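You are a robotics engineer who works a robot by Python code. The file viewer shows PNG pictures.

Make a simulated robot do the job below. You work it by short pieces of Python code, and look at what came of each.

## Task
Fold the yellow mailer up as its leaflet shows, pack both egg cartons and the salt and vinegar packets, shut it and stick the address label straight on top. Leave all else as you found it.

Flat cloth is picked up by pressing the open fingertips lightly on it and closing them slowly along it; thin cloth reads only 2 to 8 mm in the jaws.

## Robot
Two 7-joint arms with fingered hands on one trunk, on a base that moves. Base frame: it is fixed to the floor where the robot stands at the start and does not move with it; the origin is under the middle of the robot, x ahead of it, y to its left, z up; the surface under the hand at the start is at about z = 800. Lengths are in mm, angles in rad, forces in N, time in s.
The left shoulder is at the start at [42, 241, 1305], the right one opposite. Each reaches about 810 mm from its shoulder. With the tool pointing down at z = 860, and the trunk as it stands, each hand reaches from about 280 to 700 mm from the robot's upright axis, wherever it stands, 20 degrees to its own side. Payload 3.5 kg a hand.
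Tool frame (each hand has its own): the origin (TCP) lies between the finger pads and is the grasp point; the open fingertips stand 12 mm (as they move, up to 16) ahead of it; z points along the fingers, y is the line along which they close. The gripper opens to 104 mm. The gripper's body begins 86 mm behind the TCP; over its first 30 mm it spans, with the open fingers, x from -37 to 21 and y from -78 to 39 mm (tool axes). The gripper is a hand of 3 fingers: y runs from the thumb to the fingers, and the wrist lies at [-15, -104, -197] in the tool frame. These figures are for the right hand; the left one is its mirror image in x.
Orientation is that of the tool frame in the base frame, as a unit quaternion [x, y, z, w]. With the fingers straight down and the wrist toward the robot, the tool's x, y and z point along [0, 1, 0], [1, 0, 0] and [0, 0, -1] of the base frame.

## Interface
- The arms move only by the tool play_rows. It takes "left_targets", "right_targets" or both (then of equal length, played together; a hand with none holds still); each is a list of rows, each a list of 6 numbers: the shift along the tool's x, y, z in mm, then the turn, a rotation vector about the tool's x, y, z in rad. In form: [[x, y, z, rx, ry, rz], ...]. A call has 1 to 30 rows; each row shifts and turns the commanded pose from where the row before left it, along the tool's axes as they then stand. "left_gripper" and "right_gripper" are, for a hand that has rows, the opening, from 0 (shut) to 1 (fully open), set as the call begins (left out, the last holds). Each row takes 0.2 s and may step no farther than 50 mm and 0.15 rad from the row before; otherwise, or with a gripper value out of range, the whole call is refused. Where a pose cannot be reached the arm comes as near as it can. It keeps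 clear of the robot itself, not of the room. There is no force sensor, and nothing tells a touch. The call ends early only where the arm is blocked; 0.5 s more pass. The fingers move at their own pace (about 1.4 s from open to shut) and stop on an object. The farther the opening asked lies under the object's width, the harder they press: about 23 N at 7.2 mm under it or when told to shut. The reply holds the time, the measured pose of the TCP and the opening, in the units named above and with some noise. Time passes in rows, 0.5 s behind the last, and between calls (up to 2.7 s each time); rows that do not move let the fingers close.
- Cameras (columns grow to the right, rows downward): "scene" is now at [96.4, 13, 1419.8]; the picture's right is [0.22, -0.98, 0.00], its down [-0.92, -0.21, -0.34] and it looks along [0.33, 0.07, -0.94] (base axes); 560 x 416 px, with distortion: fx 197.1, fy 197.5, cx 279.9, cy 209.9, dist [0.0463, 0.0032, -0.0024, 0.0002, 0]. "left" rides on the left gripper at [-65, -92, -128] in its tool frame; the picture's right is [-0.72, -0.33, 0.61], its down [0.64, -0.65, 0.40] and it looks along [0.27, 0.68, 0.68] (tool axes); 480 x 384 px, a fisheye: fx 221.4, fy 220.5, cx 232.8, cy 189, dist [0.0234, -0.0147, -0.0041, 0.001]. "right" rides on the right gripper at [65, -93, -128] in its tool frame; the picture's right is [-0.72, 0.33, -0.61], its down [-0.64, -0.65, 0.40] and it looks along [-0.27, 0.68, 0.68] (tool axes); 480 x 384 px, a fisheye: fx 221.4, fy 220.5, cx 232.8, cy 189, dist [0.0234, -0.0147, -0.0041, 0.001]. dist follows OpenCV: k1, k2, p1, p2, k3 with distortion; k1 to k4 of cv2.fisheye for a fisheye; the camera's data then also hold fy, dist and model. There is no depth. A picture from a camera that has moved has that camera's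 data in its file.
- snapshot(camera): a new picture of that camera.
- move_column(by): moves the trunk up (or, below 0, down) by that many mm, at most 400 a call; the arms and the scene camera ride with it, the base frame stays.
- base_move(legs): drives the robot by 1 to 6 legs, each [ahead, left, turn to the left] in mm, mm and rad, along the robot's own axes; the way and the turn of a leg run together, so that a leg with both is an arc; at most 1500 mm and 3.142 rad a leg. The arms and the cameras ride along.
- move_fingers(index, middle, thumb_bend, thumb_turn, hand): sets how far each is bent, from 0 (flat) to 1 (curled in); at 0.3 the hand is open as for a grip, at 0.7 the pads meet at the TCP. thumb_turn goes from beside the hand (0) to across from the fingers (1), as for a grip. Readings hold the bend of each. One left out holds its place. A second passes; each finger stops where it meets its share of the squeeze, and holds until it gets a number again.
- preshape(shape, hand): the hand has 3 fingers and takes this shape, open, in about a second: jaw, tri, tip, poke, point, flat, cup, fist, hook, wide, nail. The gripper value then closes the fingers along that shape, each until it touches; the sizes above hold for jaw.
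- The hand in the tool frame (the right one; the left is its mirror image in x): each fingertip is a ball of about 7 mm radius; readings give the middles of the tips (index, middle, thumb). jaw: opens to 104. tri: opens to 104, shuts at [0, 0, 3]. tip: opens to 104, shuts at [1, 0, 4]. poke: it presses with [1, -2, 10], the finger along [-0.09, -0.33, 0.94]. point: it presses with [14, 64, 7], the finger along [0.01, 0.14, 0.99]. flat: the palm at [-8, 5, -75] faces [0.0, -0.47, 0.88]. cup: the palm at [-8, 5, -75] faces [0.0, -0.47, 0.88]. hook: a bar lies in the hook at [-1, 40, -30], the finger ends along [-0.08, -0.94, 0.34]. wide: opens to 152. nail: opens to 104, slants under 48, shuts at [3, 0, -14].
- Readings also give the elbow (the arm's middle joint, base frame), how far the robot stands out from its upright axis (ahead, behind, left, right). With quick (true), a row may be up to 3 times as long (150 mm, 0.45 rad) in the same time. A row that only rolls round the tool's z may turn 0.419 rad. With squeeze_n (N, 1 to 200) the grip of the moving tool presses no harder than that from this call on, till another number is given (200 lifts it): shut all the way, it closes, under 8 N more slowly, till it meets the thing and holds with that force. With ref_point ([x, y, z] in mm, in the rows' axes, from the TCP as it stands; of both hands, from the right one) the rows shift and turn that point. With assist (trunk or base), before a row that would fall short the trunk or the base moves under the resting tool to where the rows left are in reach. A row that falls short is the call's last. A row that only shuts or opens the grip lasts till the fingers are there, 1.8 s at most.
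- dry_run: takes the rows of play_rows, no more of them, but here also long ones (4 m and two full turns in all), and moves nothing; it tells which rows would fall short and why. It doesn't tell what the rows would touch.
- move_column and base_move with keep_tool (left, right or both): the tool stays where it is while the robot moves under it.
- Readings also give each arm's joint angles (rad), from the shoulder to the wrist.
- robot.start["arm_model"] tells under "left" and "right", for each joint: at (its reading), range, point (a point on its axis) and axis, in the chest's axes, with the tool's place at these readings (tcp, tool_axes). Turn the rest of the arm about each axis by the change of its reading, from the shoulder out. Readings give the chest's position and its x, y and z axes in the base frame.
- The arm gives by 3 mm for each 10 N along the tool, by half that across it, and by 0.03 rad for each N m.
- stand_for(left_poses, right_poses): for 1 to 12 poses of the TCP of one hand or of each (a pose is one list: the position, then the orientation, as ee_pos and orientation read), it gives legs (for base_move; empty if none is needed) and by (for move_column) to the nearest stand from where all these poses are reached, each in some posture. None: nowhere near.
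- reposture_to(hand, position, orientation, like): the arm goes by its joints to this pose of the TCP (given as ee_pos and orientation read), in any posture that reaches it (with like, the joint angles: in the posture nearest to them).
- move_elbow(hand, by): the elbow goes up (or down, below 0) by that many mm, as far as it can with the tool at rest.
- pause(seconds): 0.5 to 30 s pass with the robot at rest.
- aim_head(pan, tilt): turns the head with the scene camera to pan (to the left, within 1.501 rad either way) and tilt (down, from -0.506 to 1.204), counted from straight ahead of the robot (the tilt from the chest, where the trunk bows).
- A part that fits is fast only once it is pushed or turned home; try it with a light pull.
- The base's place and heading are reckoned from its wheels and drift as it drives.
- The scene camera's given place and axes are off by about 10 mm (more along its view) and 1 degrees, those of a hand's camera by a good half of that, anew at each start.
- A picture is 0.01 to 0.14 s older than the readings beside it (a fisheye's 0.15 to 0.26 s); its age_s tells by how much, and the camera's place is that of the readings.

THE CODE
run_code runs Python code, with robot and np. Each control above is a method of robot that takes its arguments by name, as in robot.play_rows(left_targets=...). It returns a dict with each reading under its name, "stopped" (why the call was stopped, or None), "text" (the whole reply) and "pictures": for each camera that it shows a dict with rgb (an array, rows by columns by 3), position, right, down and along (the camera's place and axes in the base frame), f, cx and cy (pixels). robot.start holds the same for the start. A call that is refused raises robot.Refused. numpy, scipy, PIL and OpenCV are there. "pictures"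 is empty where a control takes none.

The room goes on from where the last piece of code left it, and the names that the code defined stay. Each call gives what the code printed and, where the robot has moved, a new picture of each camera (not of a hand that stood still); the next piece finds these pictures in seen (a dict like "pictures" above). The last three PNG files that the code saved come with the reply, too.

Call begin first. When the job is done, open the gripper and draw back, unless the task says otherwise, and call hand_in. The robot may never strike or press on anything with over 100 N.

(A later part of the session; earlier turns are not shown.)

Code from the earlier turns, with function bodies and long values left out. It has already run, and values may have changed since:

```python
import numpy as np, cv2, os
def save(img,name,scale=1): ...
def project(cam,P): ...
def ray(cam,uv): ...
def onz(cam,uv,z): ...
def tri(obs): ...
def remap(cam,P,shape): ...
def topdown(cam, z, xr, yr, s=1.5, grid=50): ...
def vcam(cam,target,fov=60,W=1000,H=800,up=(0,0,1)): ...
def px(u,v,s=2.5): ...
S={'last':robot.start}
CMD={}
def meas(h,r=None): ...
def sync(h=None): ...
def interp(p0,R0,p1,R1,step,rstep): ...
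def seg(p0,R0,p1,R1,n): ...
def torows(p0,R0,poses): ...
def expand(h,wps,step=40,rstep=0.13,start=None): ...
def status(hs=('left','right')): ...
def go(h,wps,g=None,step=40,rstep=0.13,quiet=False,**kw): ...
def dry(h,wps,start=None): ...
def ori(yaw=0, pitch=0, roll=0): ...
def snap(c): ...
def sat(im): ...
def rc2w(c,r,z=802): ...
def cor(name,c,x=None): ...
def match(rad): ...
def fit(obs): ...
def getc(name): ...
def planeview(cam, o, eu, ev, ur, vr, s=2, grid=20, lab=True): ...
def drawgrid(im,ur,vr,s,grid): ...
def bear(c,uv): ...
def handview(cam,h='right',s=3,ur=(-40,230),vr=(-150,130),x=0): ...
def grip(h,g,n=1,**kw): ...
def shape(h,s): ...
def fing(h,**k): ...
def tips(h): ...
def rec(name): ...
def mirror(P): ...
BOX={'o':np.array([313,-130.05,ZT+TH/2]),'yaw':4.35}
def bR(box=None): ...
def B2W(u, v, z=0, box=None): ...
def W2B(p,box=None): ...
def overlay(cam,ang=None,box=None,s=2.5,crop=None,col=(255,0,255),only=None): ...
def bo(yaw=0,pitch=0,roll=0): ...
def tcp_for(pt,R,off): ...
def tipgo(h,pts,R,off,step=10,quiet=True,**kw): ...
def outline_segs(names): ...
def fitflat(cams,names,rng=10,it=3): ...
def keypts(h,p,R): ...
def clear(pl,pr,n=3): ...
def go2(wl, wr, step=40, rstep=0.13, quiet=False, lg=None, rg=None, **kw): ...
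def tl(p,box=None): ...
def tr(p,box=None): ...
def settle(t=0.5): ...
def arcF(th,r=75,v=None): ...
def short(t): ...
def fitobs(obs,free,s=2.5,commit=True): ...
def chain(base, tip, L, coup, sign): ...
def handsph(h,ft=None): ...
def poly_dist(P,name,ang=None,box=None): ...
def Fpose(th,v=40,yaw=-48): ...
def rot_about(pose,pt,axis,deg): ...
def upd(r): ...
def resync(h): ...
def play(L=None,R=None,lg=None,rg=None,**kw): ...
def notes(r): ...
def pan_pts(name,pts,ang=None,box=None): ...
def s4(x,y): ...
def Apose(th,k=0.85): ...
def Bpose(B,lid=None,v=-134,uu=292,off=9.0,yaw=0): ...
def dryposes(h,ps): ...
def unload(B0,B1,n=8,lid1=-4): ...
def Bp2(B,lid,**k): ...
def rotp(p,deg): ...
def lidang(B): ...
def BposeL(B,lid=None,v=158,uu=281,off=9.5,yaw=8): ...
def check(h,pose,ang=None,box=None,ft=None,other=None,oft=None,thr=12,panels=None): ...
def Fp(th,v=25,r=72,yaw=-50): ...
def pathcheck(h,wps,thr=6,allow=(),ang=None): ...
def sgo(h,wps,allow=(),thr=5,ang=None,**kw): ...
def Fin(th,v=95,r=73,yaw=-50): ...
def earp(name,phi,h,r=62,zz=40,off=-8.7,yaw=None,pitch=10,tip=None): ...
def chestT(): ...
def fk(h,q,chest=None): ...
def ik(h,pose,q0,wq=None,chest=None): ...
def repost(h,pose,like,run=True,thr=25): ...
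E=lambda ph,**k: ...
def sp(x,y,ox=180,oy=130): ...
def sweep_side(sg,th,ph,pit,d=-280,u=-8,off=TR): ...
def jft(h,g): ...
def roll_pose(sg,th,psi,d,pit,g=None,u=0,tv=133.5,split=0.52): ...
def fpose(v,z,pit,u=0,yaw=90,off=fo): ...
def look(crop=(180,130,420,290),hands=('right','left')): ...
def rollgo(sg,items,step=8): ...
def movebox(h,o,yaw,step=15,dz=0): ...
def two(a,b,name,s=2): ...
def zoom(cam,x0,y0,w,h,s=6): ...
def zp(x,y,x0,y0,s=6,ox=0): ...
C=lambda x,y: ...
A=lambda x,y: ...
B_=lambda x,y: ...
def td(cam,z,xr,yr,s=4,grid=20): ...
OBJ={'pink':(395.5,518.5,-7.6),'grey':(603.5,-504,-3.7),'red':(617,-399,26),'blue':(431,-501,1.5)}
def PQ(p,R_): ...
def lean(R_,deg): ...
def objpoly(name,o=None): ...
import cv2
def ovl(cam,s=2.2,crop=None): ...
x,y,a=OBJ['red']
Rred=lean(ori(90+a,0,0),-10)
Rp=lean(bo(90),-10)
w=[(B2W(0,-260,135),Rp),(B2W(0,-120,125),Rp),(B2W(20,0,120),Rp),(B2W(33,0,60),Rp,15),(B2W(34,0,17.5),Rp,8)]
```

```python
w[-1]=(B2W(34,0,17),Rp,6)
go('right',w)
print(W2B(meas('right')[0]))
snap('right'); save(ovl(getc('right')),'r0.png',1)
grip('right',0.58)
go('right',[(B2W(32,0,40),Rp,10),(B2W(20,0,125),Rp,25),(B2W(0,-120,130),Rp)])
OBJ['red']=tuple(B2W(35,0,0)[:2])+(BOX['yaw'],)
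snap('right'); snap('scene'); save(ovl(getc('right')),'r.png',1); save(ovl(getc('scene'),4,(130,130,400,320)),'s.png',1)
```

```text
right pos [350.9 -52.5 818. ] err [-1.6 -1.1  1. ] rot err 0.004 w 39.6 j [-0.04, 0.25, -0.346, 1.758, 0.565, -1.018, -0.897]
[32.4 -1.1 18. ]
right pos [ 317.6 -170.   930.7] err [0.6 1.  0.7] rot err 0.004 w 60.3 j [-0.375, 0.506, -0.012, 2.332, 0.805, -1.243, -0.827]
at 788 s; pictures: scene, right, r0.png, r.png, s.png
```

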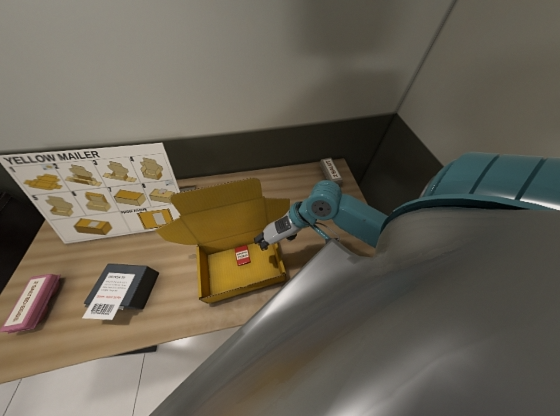

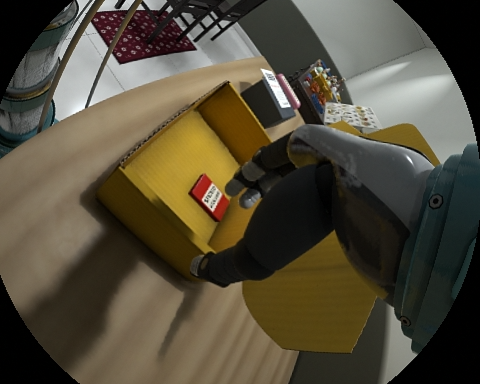

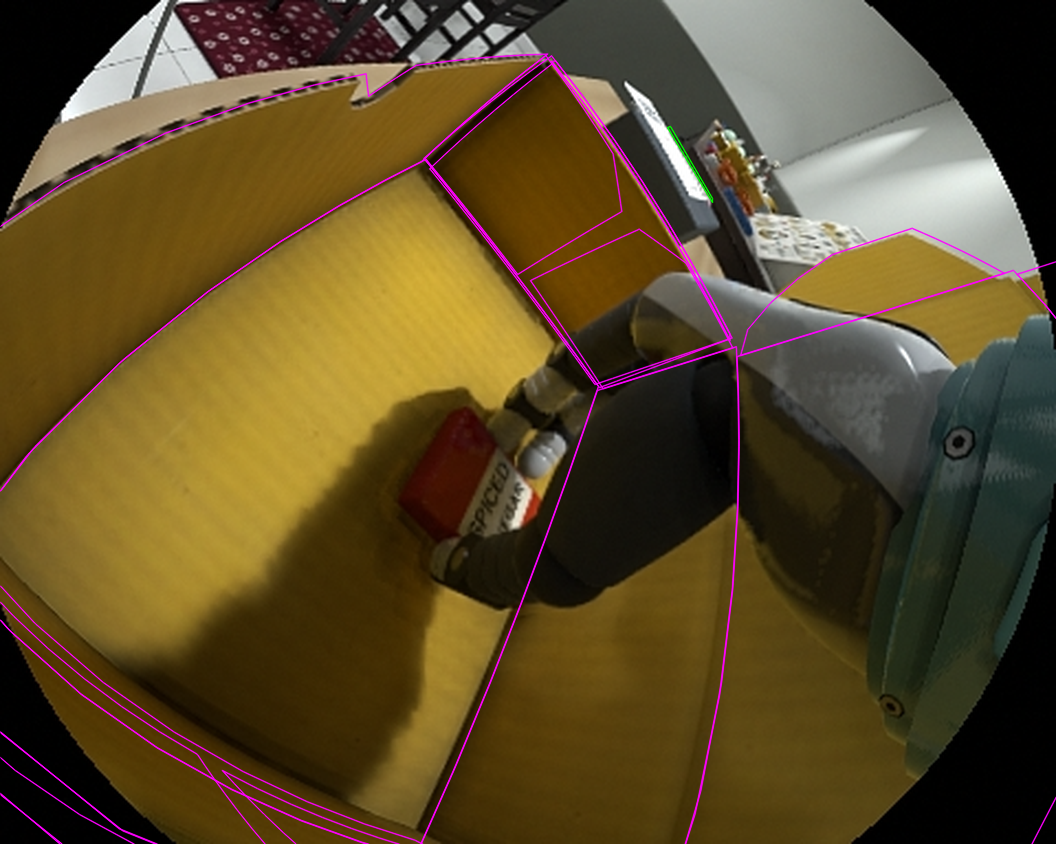

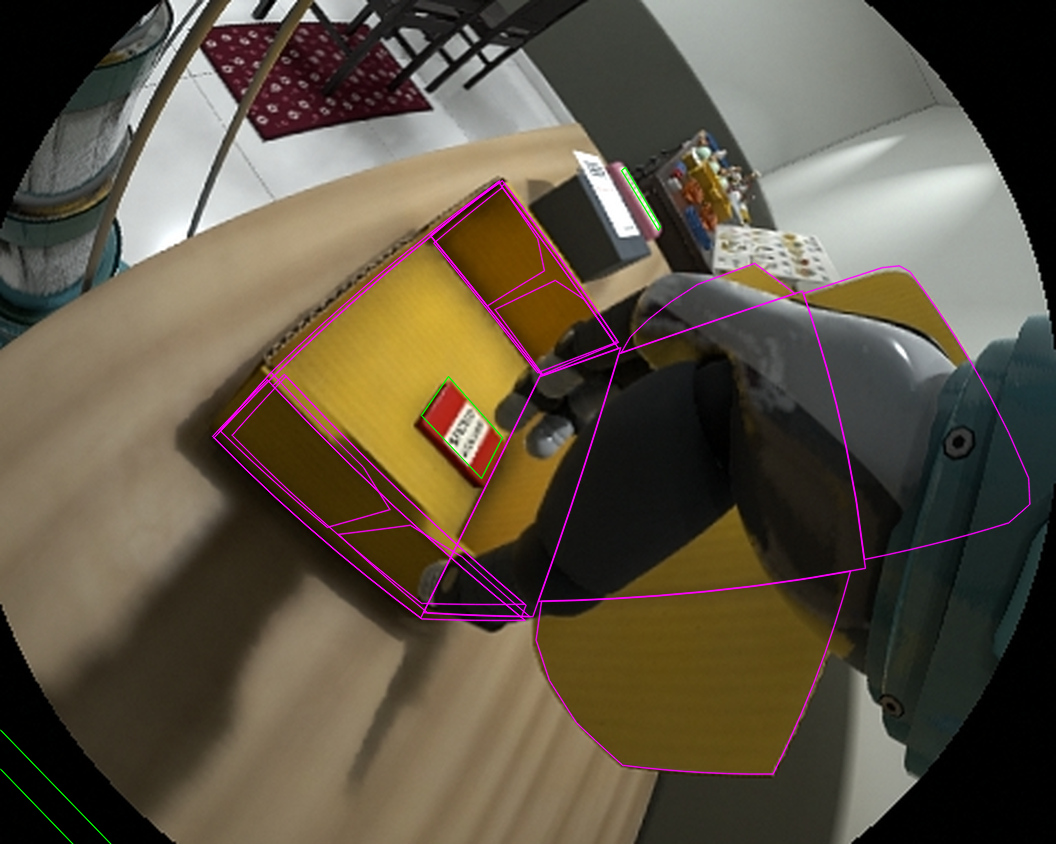

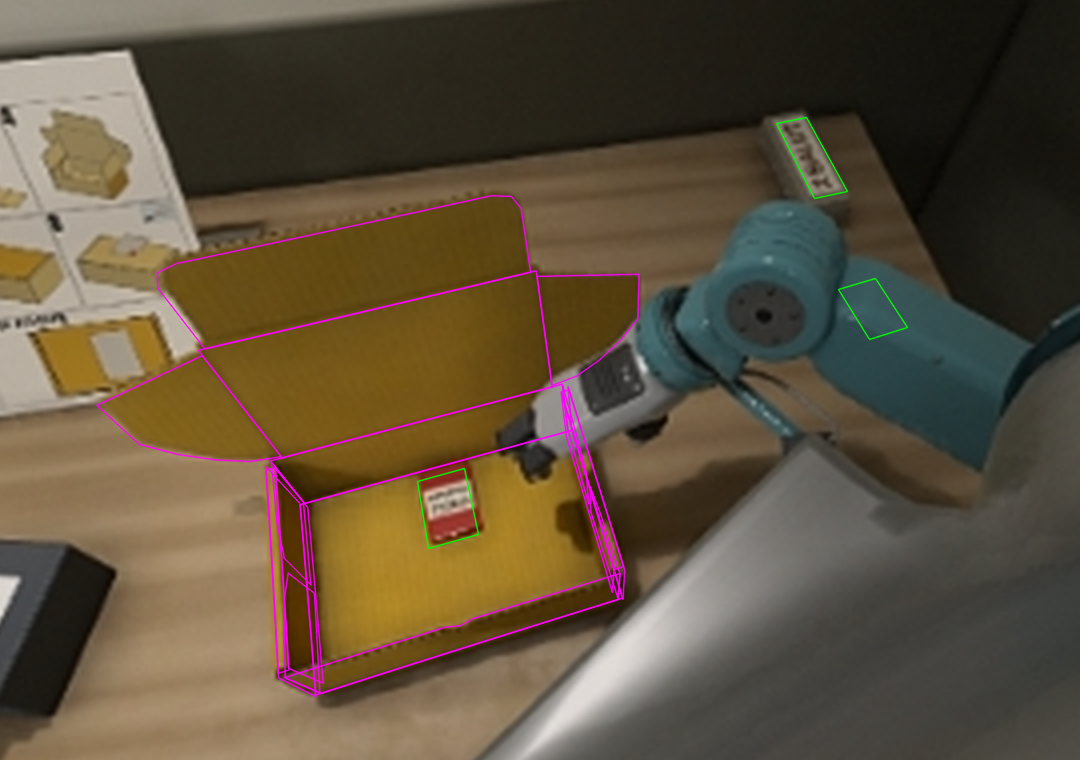

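```python
OBJ['red']=tuple(B2W(37,-2,0)[:2])+(BOX['yaw'],)
OBJ['blue']=(432,-499,1.5)
x,y,a=OBJ['blue']; Rb=ori(90+a,0,0)
grip('right',0.64)
w=[(B2W(0,-270,135),Rp),(np.array([x,y+30,900.]),Rb),(np.array([x,y,858.]),Rb,15)]
d=dryposes('right',expand('right',w+[(np.array([x,y,813.]),Rb,15)])); print(d)
if d!='ok':
    go('right',w[:1]); upd(robot.move_column(by=-70,keep_tool='right')); CMD['left']=meas('left'); CMD['right']=meas('right')
    w=w[1:]; d=dryposes('right',expand('right',w+[(np.array([x,y,813.]),Rb,15)])); print(d)
if d=='ok':
    go('right',w); print(S['last']['right_elbow'])
    settle(0.5); snap('right'); save(ovl(getc('right')),'r.png',1)
```

```text
ok
right pos [ 431.  -499.1  858.7] err [-1.  -0.1  0.7] rot err 0.006 w 65.8 j [-0.194, 0.953, 0.25, 1.004, 1.7, -1.429, -1.943]
[200.8, -528.4, 1162.3]
at 792 s; pictures: scene, right, r.png
```

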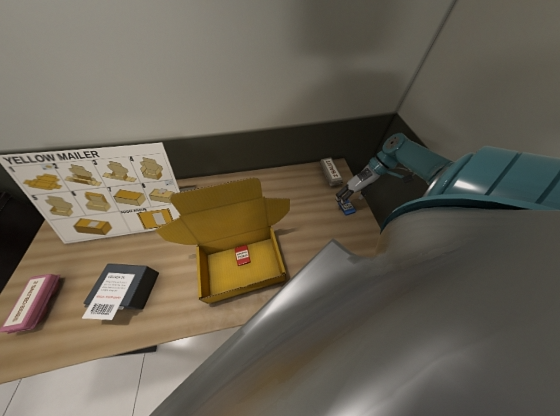

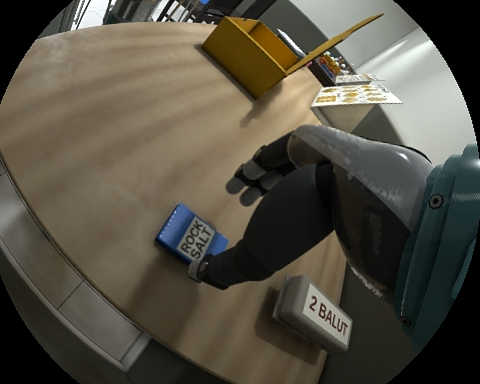

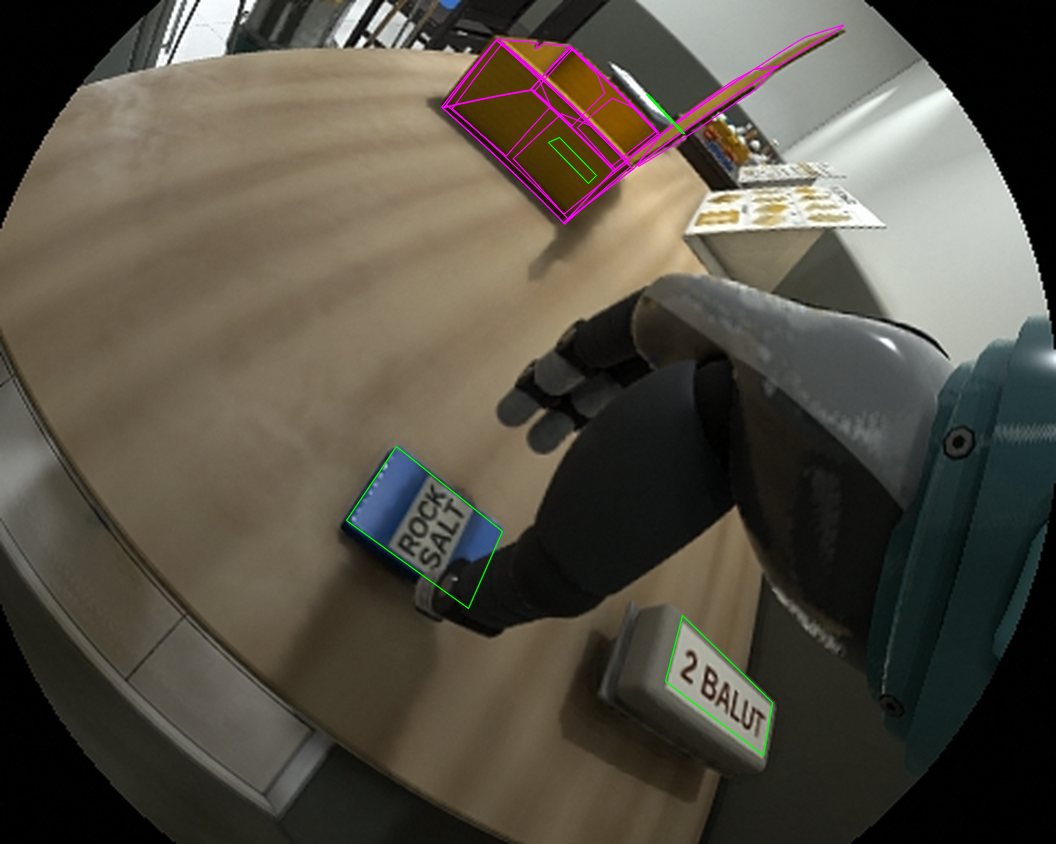

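```python
go('right',[(np.array([x,y,828.]),Rb,12),(np.array([x,y,812.]),Rb,5)])
pk=meas('right')[0].copy()
grip('right',0.0,squeeze_n=8); settle(0.5)
print(S['last']['right_width'],tips('right'))
go('right',[(np.array([x,y,828.]),Rb,6),(np.array([x-20,y+30,900.]),Rb,25)])
print(S['last']['right_width'],pk)
Rp=bo(90)
w=[(B2W(-10,-280,130),Rp),(B2W(-15,-120,122),Rp),(B2W(-22,-2,115),Rp),(B2W(-28,-2,60),Rp,15),(B2W(-28,-2,15.5),Rp,7)]
print(pathcheck('right',w,thr=20),dryposes('right',expand('right',w)))
snap('right'); save(ovl(getc('right')),'r.png',1)
```

```text
right pos [ 431.7 -499.2  814.3] err [-0.3 -0.2  2.3] rot err 0.005 w 65.8 j [-0.005, 0.881, 0.134, 0.752, 1.628, -1.412, -2.1]
39.0 [[ 426.  -474.   810.2]
 [ 443.2 -474.   810.1]
 [ 432.2 -529.7  811.5]]
right pos [ 412.1 -469.8  901.2] err [ 0.1 -0.8  1.2] rot err 0.006 w 37.9 j [-0.473, 0.958, 0.435, 1.377, 1.73, -1.377, -1.721]
37.9 [ 431.7 -499.2  814.3]
{'mid3-base': 1.2, 'idx3-base': 1.2, 'th3-base': 3.3, 'idx3-table': 4.0, 'mid2-base': 11.6, 'idx2-base': 12.8} ok
at 798 s; pictures: scene, right, r.png
```

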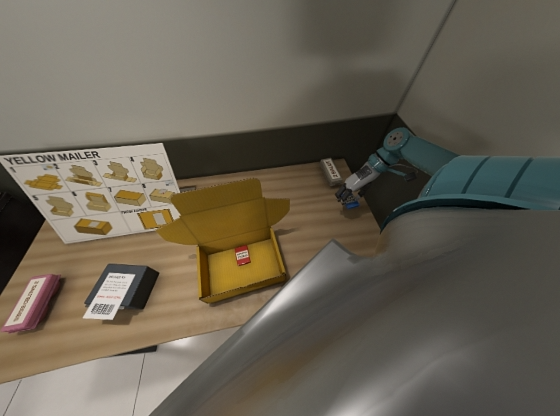

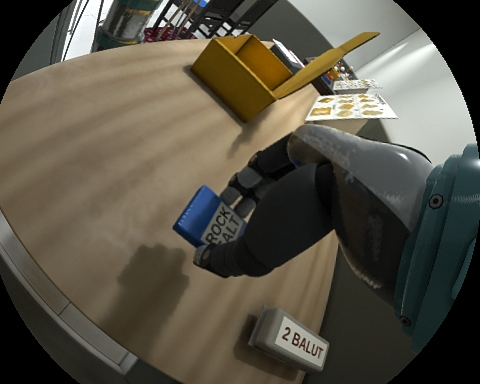

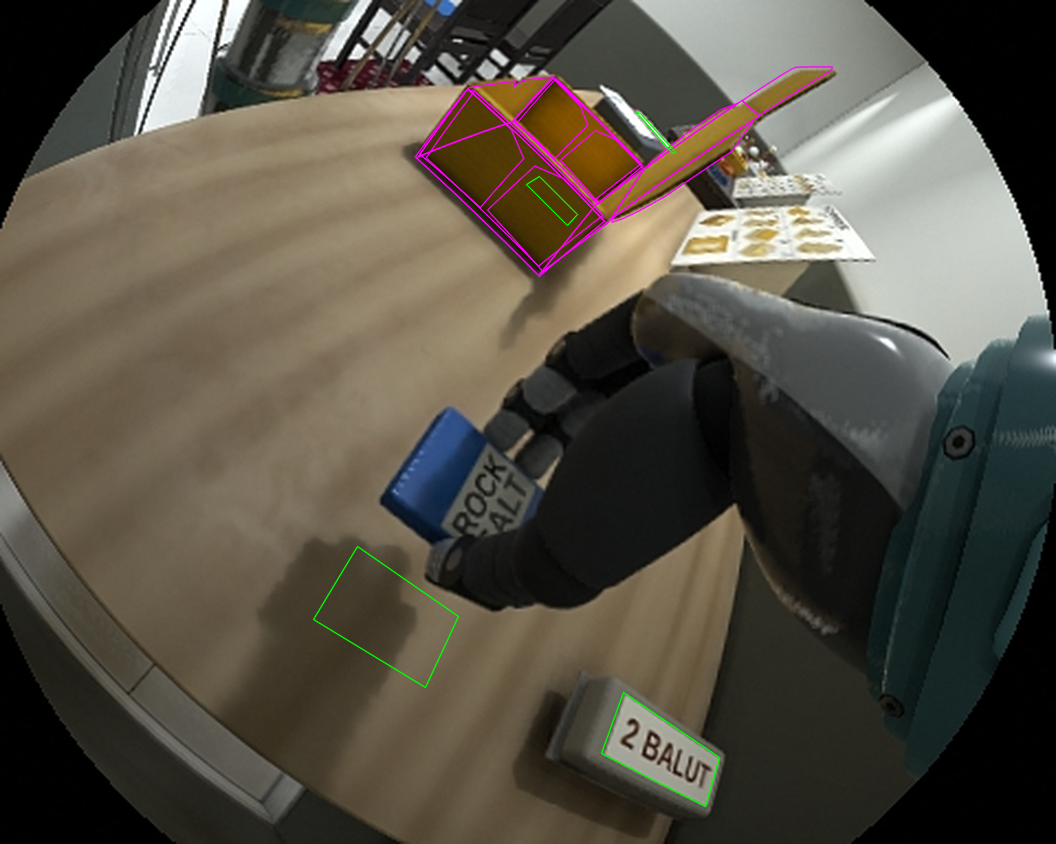

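```python
w=[(B2W(-10,-280,130),Rp),(B2W(-15,-120,122),Rp),(B2W(-22,1,115),Rp),(B2W(-29,1,60),Rp,15),(B2W(-29,1,34),Rp,7)]
go('right',w); settle(0.5)
snap('right'); snap('scene'); save(ovl(getc('right')),'r.png',1); save(ovl(getc('scene'),6,(180,200,320,320)),'s.png',1)
print(W2B(meas('right')[0]))
```

```text
right pos [287.5 -48.2 833.7] err [-2.   1.4 -0.3] rot err 0.003 w 38.1 j [-0.059, 0.354, -0.48, 1.887, 0.635, -1.087, -0.654]
[-31.    2.4  33.6]
at 803 s; pictures: scene, right, r.png, s.png
```

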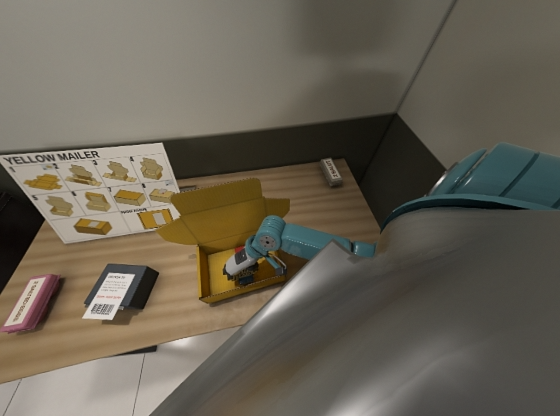

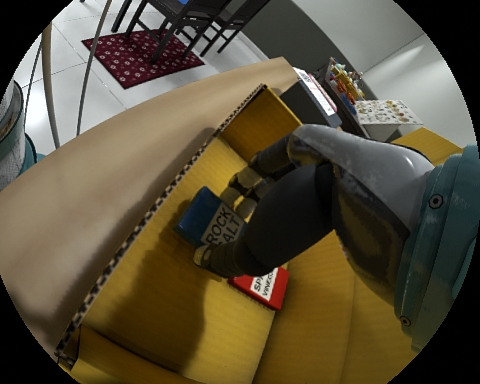

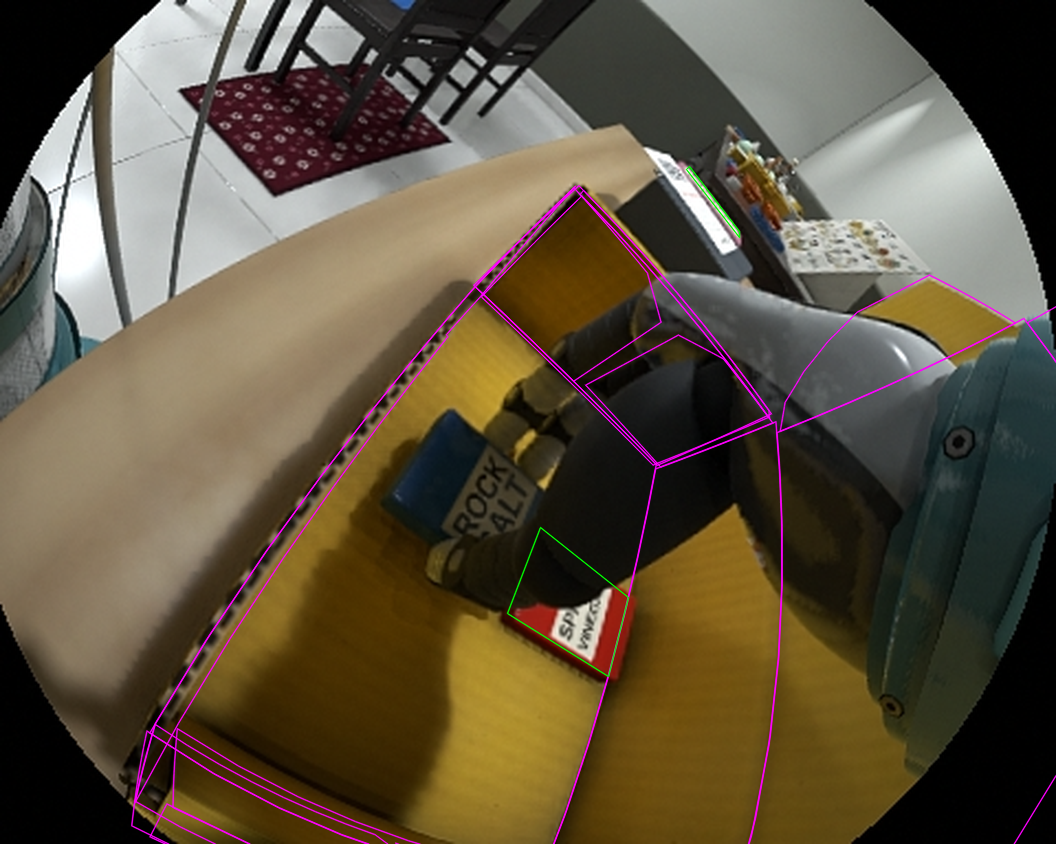

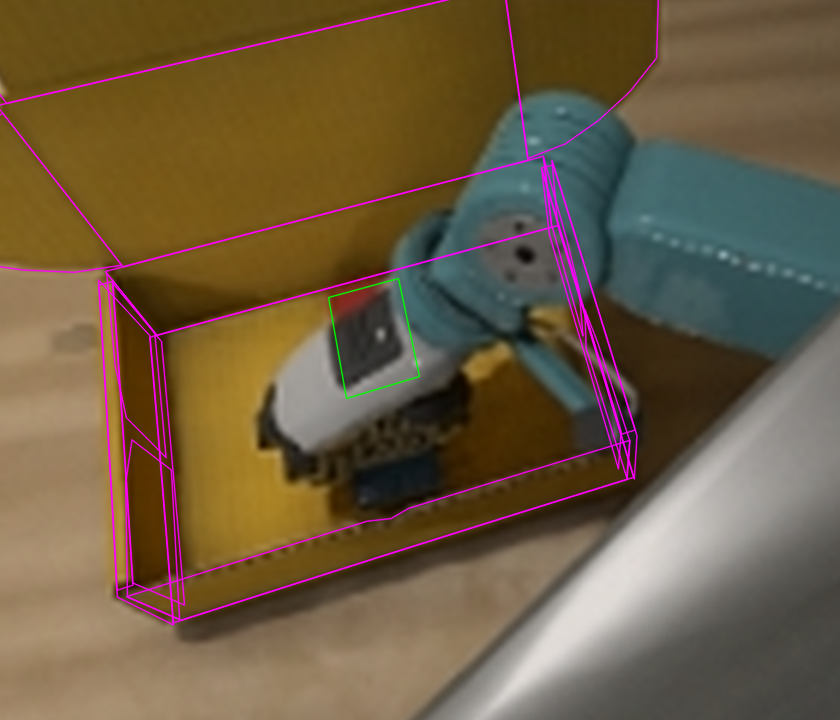

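```python
go('right',[(B2W(-28.5,0,17.5),Rp,6)])
grip('right',0.58)
go('right',[(B2W(-28,0,40),Rp,10),(B2W(-20,0,118),Rp,25),(B2W(-10,-130,130),Rp)])
OBJ['blue']=tuple(B2W(-30,-2,0)[:2])+(BOX['yaw'],)
snap('right'); snap('scene'); save(ovl(getc('right')),'r.png',1); save(ovl(getc('scene'),6,(180,200,320,320)),'s.png',1)
go('right',[(B2W(-5,-280,135),Rp),(np.array([430,-430,930.]),lean(ori(86,0,0),-10))])
upd(robot.move_column(by=-170,keep_tool='right')); CMD['left']=meas('left'); CMD['right']=meas('right')
OBJ['grey']=(605.5,-503.5,-3.7)
x,y,a=OBJ['grey']
for ln in (0,-8,-15):
    R_=lean(ori(90+a,0,0),ln)
    print(ln,dryposes('right',expand('right',[(np.array([x,y,935.]),R_),(np.array([x,y,840.]),R_)]))[:200])
```

```text
right pos [289.7 -51.4 818.8] err [-0.3 -0.7  1.3] rot err 0.003 w 38.4 j [-0.058, 0.353, -0.487, 1.824, 0.651, -1.035, -0.691]
right pos [ 304.7 -180.9  929.6] err [-2.2 -0.  -0.4] rot err 0.002 w 58.8 j [-0.332, 0.7, -0.063, 2.265, 1.018, -1.201, -0.693]
right pos [ 428.3 -428.   931.3] err [-1.7  2.   1.3] rot err 0.006 w 58.8 j [-0.609, 0.883, 0.572, 1.676, 1.658, -1.189, -1.555]
0 right hand would fall short: row 8 (row 8: the arm is stretched; short by 11.0 mm and 0.0 rad; the last pose is in reach with the trunk moved by -50.0 mm; with assist the
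-8 ok
-15 ok
at 813 s; pictures: scene, right, left, r.png, s.png
```

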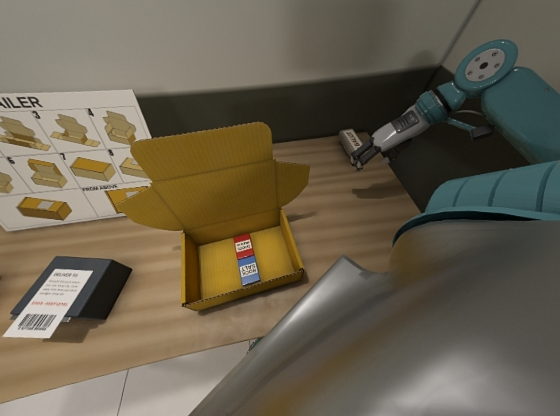

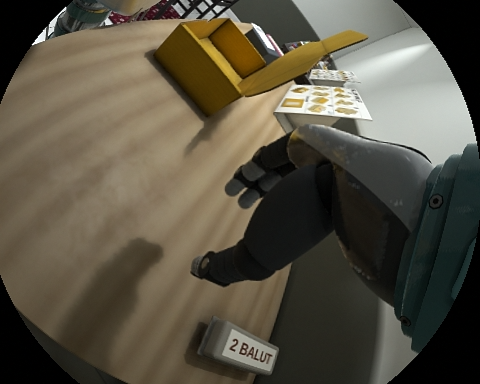

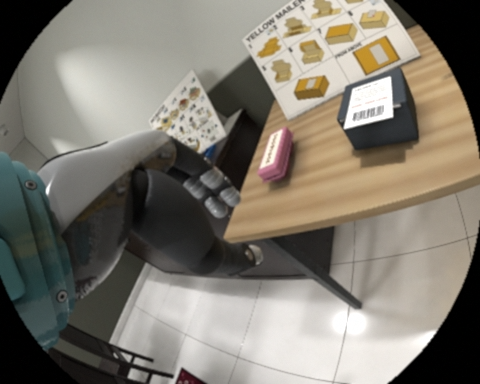

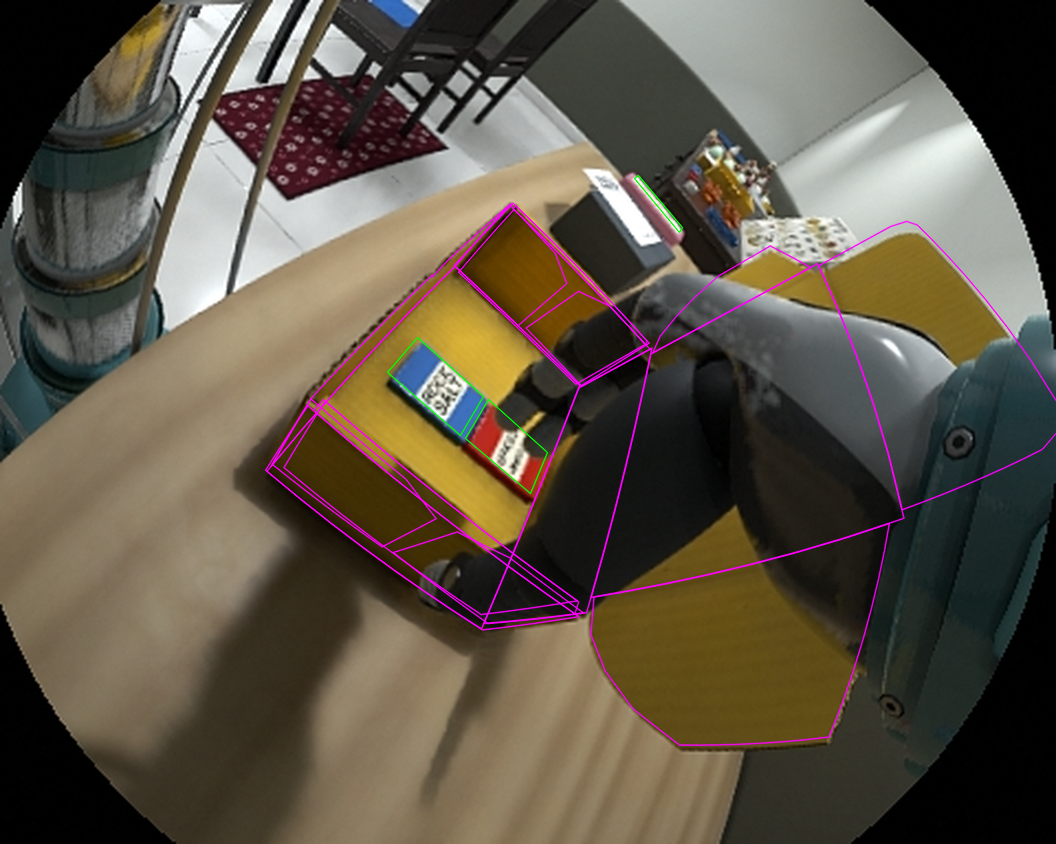

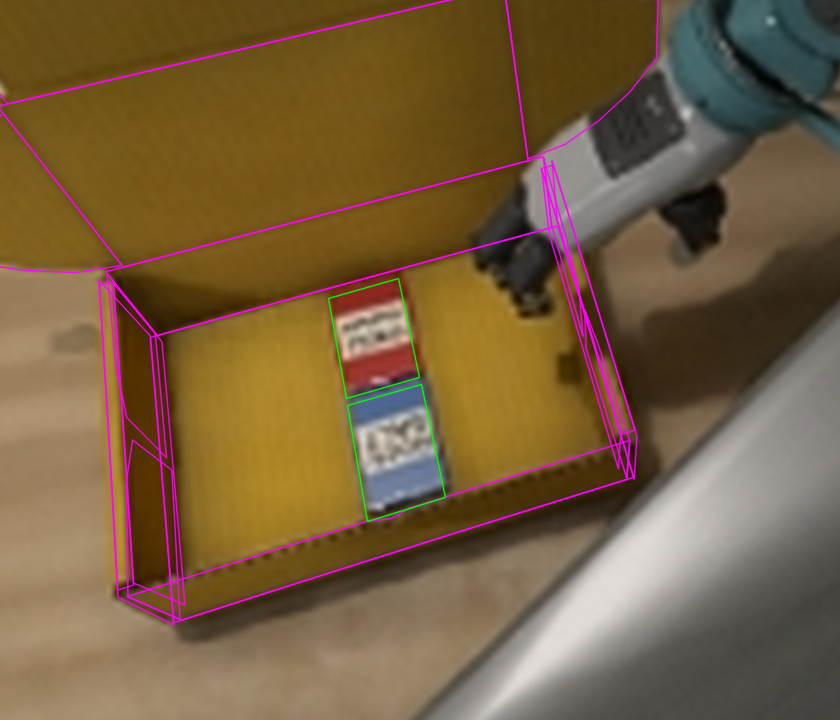

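```python
OBJ['red']=tuple(B2W(37,-3,0)[:2])+(BOX['yaw'],); OBJ['blue']=tuple(B2W(-29,-3.5,0)[:2])+(BOX['yaw'],)
Rg=lean(ori(90+a,0,0),-8)
grip('right',0.8)
go('right',[(np.array([x,y,935.]),Rg),(np.array([x,y,890.]),Rg,15)])
print(S['last']['right_elbow'])
settle(0.5); snap('right'); snap('scene'); save(ovl(getc('right')),'r.png',1); save(ovl(getc('scene'),4,(230,20,500,220)),'s.png',1)
rc=getc('right')
save(np.hstack([td(rc,856,(510,700),(-565,-445)),td(rc,827,(510,700),(-565,-445))]),'t.png',1)
```

```text
right pos [ 605.8 -505.3  890.5] err [ 0.3 -1.8  0.5] rot err 0.005 w 83.0 j [-0.913, 1.745, 0.52, 0.829, 2.721, -1.3, -2.021]
[336.5, -516.4, 1172.0]
at 817 s; pictures: scene, right, r.png, s.png, t.png
```

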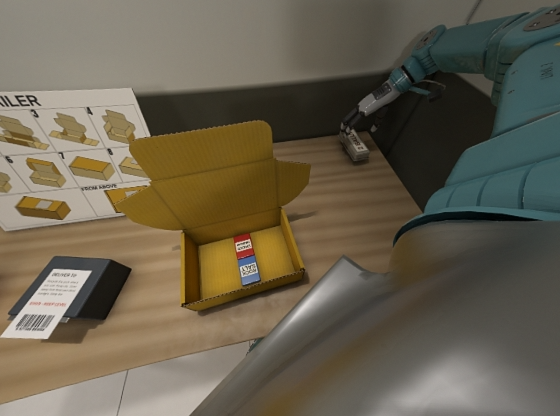

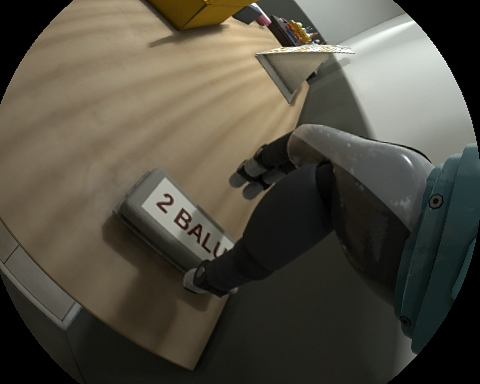

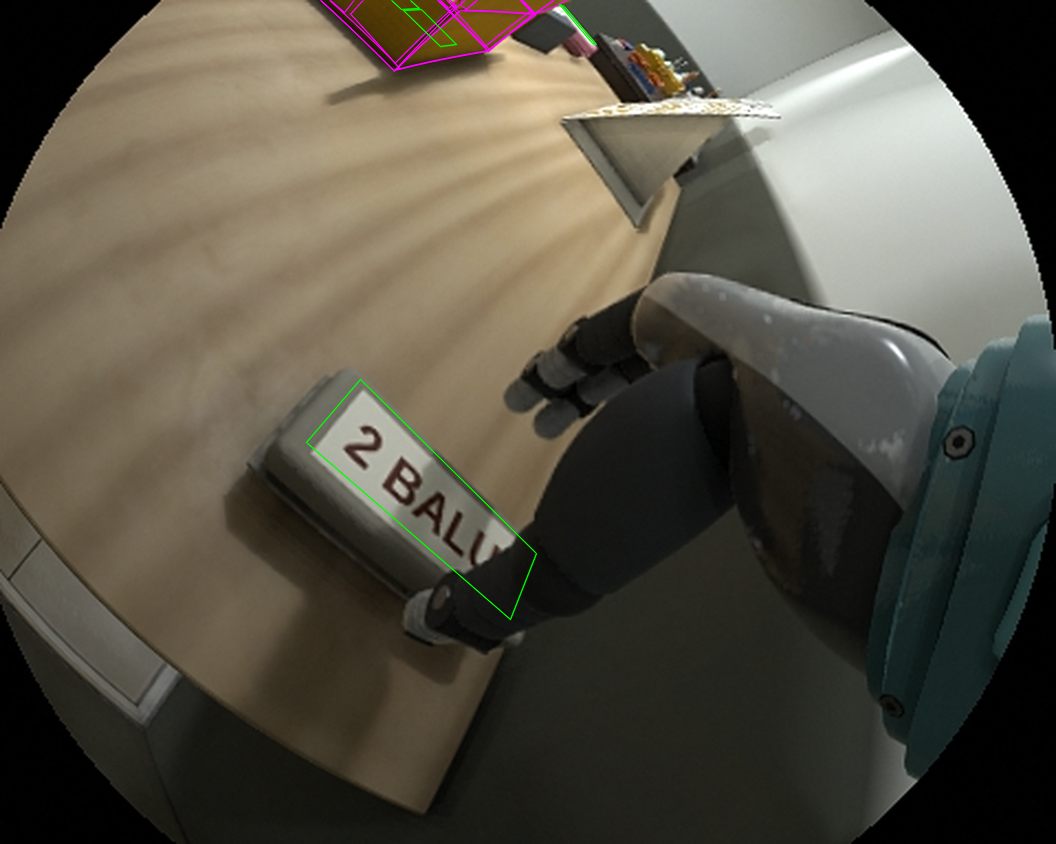

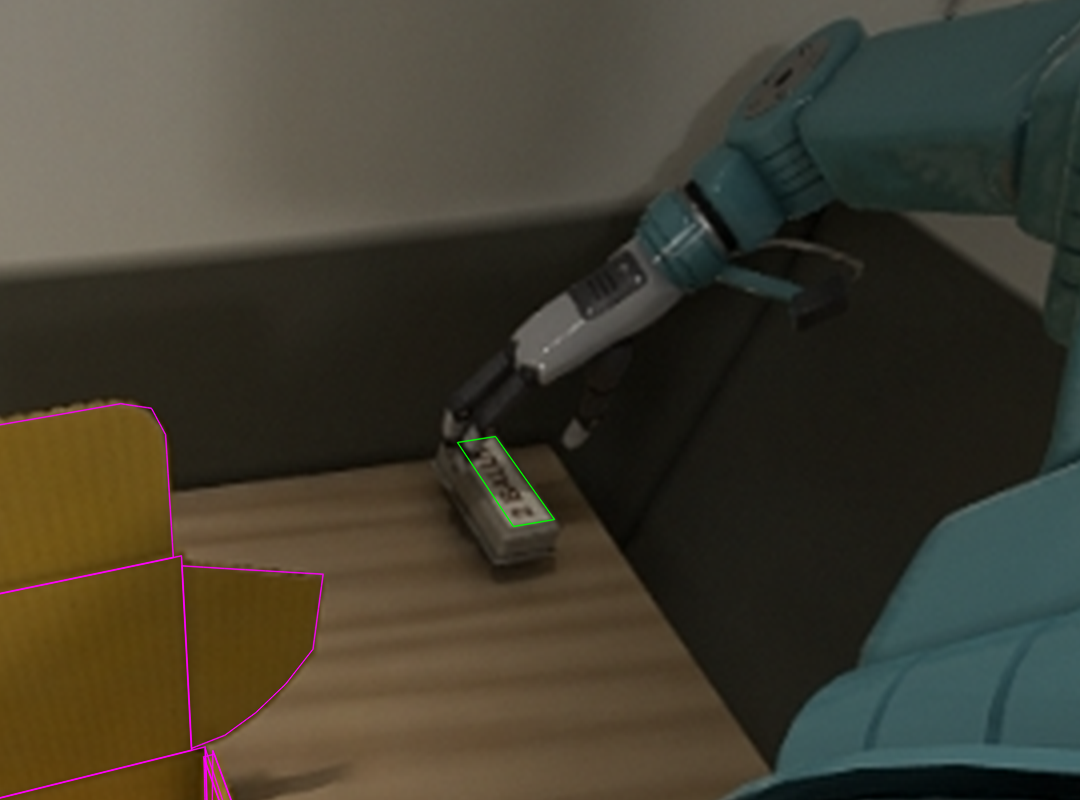

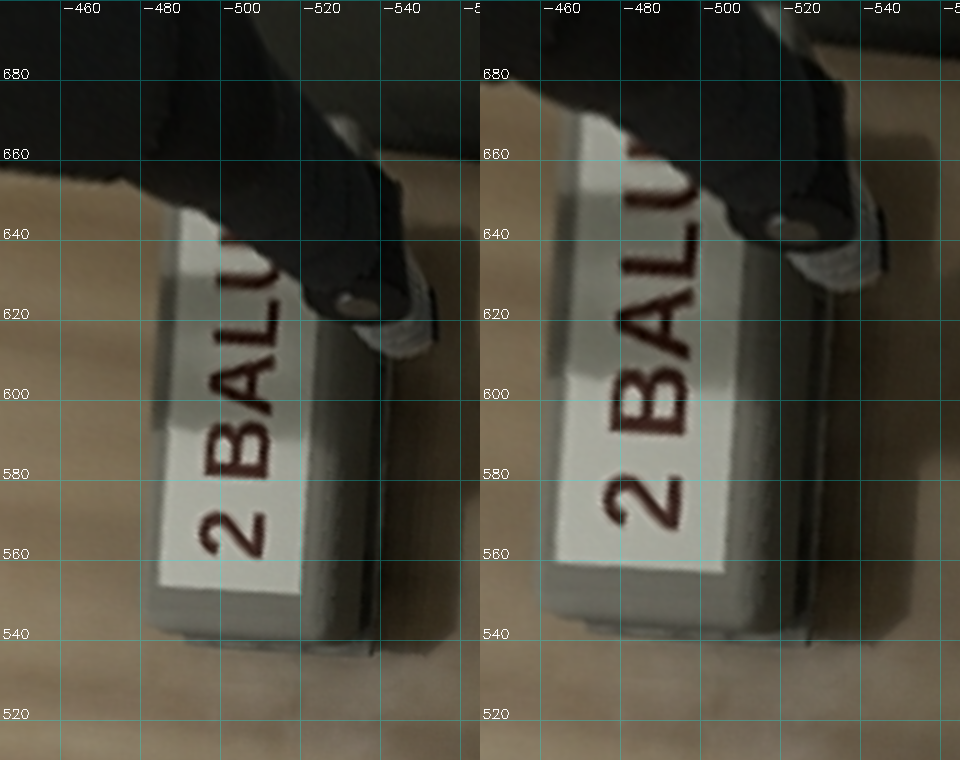

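```python
OBJ['grey']=(609,-504.5,-3.7); x,y,a=OBJ['grey']
upd(robot.move_elbow(hand='right',by=-90))
print(S['last']['right_elbow'],S['last']['right_joint angles'])
w=[(np.array([x,y+1,865.]),Rg,12),(np.array([x,y+1,842.]),Rg,8)]
d=dryposes('right',expand('right',w)); print(d)
if d=='ok':
    go('right',w)
    grip('right',0.0,squeeze_n=10); settle(0.5)
    pk=meas('right'); print(S['last']['right_width'],tips('right'),pk[0])
    snap('right'); save(ovl(getc('right')),'r.png',1)
```

```text
NOTE: None ['right hand out of reach, approached as far as the arm can: row 1']
[328.6, -515.8, 1166.9] [-0.908, 1.73, 0.557, 0.838, 2.679, -1.307, -2.0]
right hand would fall short: row 5 (row 5: joint 1, 5 at its end (1 is at the shoulder); short by 7.0 mm and 0.0 rad; another posture of the arm reaches the last pose; wi
at 818 s; pictures: scene
```

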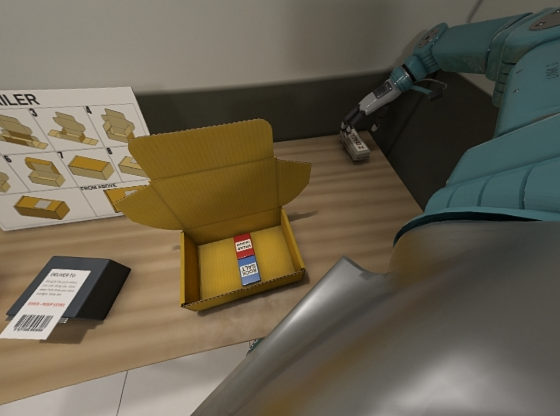

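```python
CMD['right']=(np.array([605.5,-503.5,890.]),Rg)
P=(np.array([540,-450,950.]),Rg)
go('right',[(np.array([600,-500,930.]),Rg),P])
print(S['last']['right_elbow'],S['last']['right_joint angles'])
print(repost('right',P,[0.6,1.0,-0.3,1.3,1.6,-1.7,-1.6],run=False))
```

```text
right pos [ 539.8 -451.2  949.4] err [-0.2 -1.2 -0.6] rot err 0.009 w 83.0 j [-0.461, 1.255, 0.922, 1.497, 1.894, -1.546, -1.374]
[246.3, -558.1, 1091.2] [-0.461, 1.255, 0.922, 1.497, 1.894, -1.546, -1.374]
ik [ 0.1  1.   0.8  1.5  1.6 -1.9 -1.3] 0.075 tcp range [ 536.4 -460.3  949.3] [ 540.6 -450.   950.7] {}
False
at 819 s; pictures: scene, right
```

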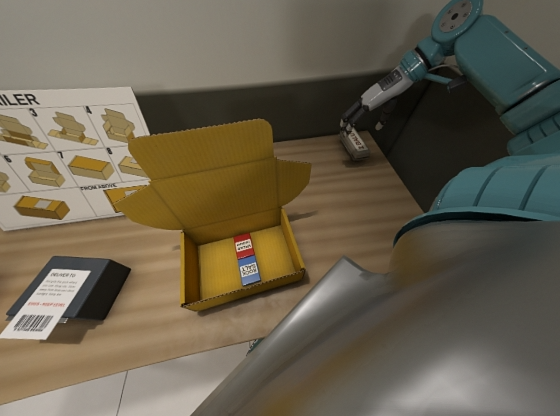

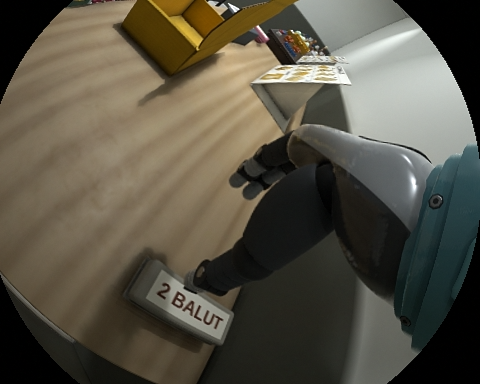

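```python
upd(robot.move_elbow(hand='right',by=-60))
print(S['last']['right_elbow'],S['last']['right_joint angles'])
CMD['right']=meas('right')
for ln in (-8,-14):
    R_=lean(ori(90+a,0,0),ln)
    w=[(np.array([600,-430,905.]),R_),(np.array([x,y+1,895.]),R_),(np.array([x,y+1,842.]),R_,12)]
    print(ln,dryposes('right',expand('right',w))[:250])
```

```text
[265.5, -526.9, 1034.3] [0.01, 1.091, 0.766, 1.494, 1.641, -1.803, -1.325]
-8 ok
-14 ok
at 820 s; pictures: scene
```

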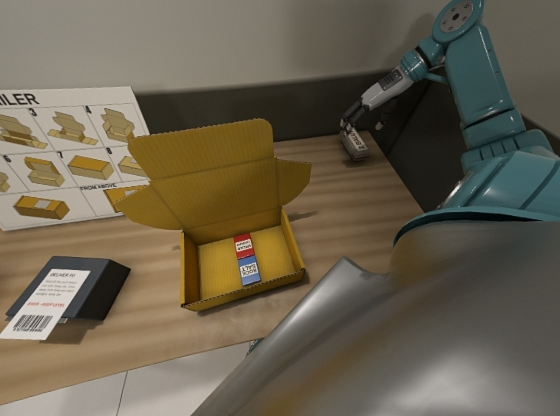

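```python
Rg=lean(ori(90+a,0,0),-10)
go('right',[(np.array([600,-430,905.]),Rg),(np.array([x,y+1,895.]),Rg)])
w=[(np.array([x,y+1,865.]),Rg,12),(np.array([x,y+1,842.]),Rg,8)]
d=dryposes('right',expand('right',w)); print(d)
if d=='ok':
    go('right',w)
    grip('right',0.0,squeeze_n=10); settle(0.5)
    pk=meas('right'); print(S['last']['right_width'],tips('right'),pk[0])
    snap('right'); save(ovl(getc('right')),'r.png',1)
```

```text
right pos [ 610.2 -504.1  895.6] err [ 1.2 -0.6  0.6] rot err 0.002 w 83.0 j [0.539, 1.182, 0.155, 0.836, 1.599, -1.677, -1.773]
ok
right pos [ 609.7 -503.4  842. ] err [0.7 0.1 0. ] rot err 0.002 w 83.0 j [0.532, 1.112, 0.133, 0.747, 1.56, -1.607, -1.876]
45.2 [[ 607.3 -474.9  837. ]
 [ 623.1 -475.3  839.5]
 [ 607.8 -536.9  838.4]] [ 609.7 -503.5  842.1]
at 825 s; pictures: scene, right, r.png
```

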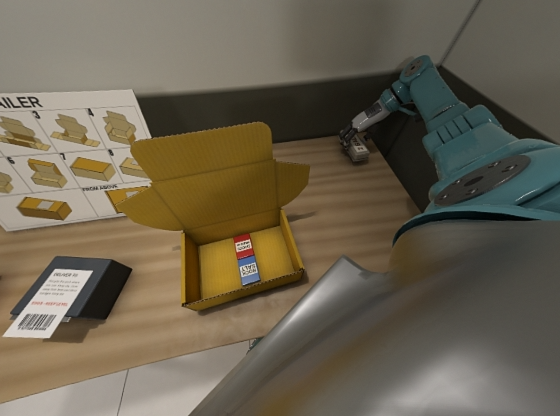

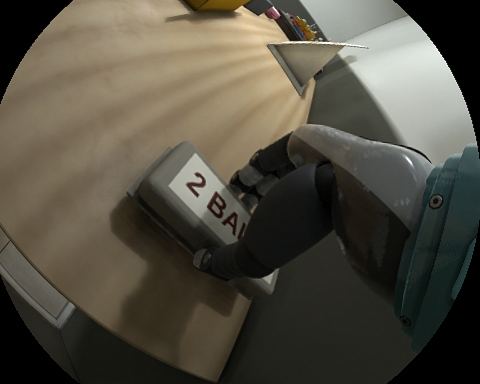

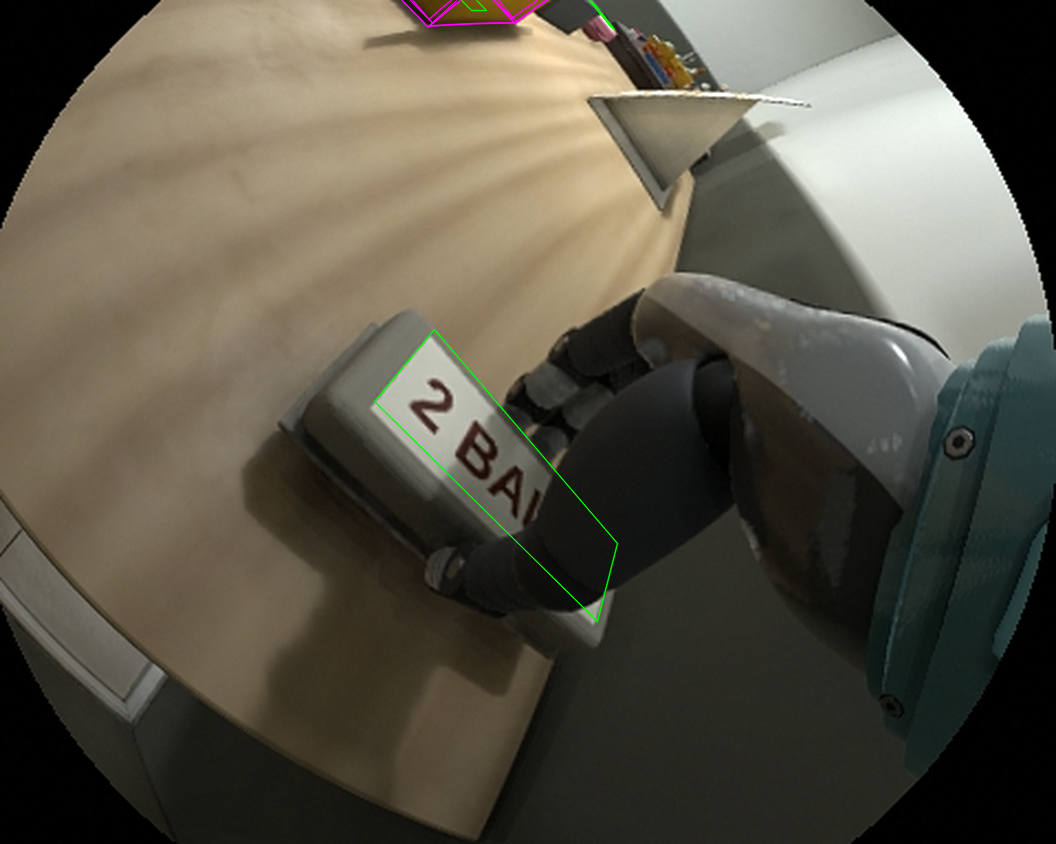

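```python
OBJ['grey']=(609,-505.5,-3.7)
def cartonpts(o):
    x,y,a=o; c,s=np.cos(np.radians(a)),np.sin(np.radians(a))
    f=lambda L,W,Z:np.array([[x+c*i*L/2-s*j*W/2,y+s*i*L/2+c*j*W/2,Z] for i,j in ((1,1),(1,-1),(-1,-1),(-1,1))])
    return [f(113,36,856),f(139,56,827)]
HELD={'right':[pk[1].inv().apply(P-pk[0]) for P in cartonpts(OBJ['grey'])]}
def ovh(h,cam,s=2.2,crop=None):
    im=ovl(cam,s).copy()
    p,R_=meas(h)
    for Q in HELD[h]:
        uv=project(cam,p+R_.apply(Q))
        cv2.polylines(im,[np.round((uv+0.5)*s-0.5).astype(np.int32)],True,(0,255,255),1,cv2.LINE_AA)
    if crop: im=im[int(crop[1]*s):int(crop[3]*s),int(crop[0]*s):int(crop[2]*s)]
    return im
gO=OBJ.pop('grey')
go('right',[(np.array([x,y+1,862.]),Rg,5)])
settle(1.0); print(S['last']['right_width'])
snap('right'); save(ovh('right',getc('right')),'r.png',1)
```

```text
right pos [ 610.7 -503.6  861.4] err [ 1.7 -0.1 -0.6] rot err 0.004 w 45.1 j [0.52, 1.138, 0.154, 0.796, 1.573, -1.632, -1.829]
45.1
at 828 s; pictures: scene, right, r.png
```

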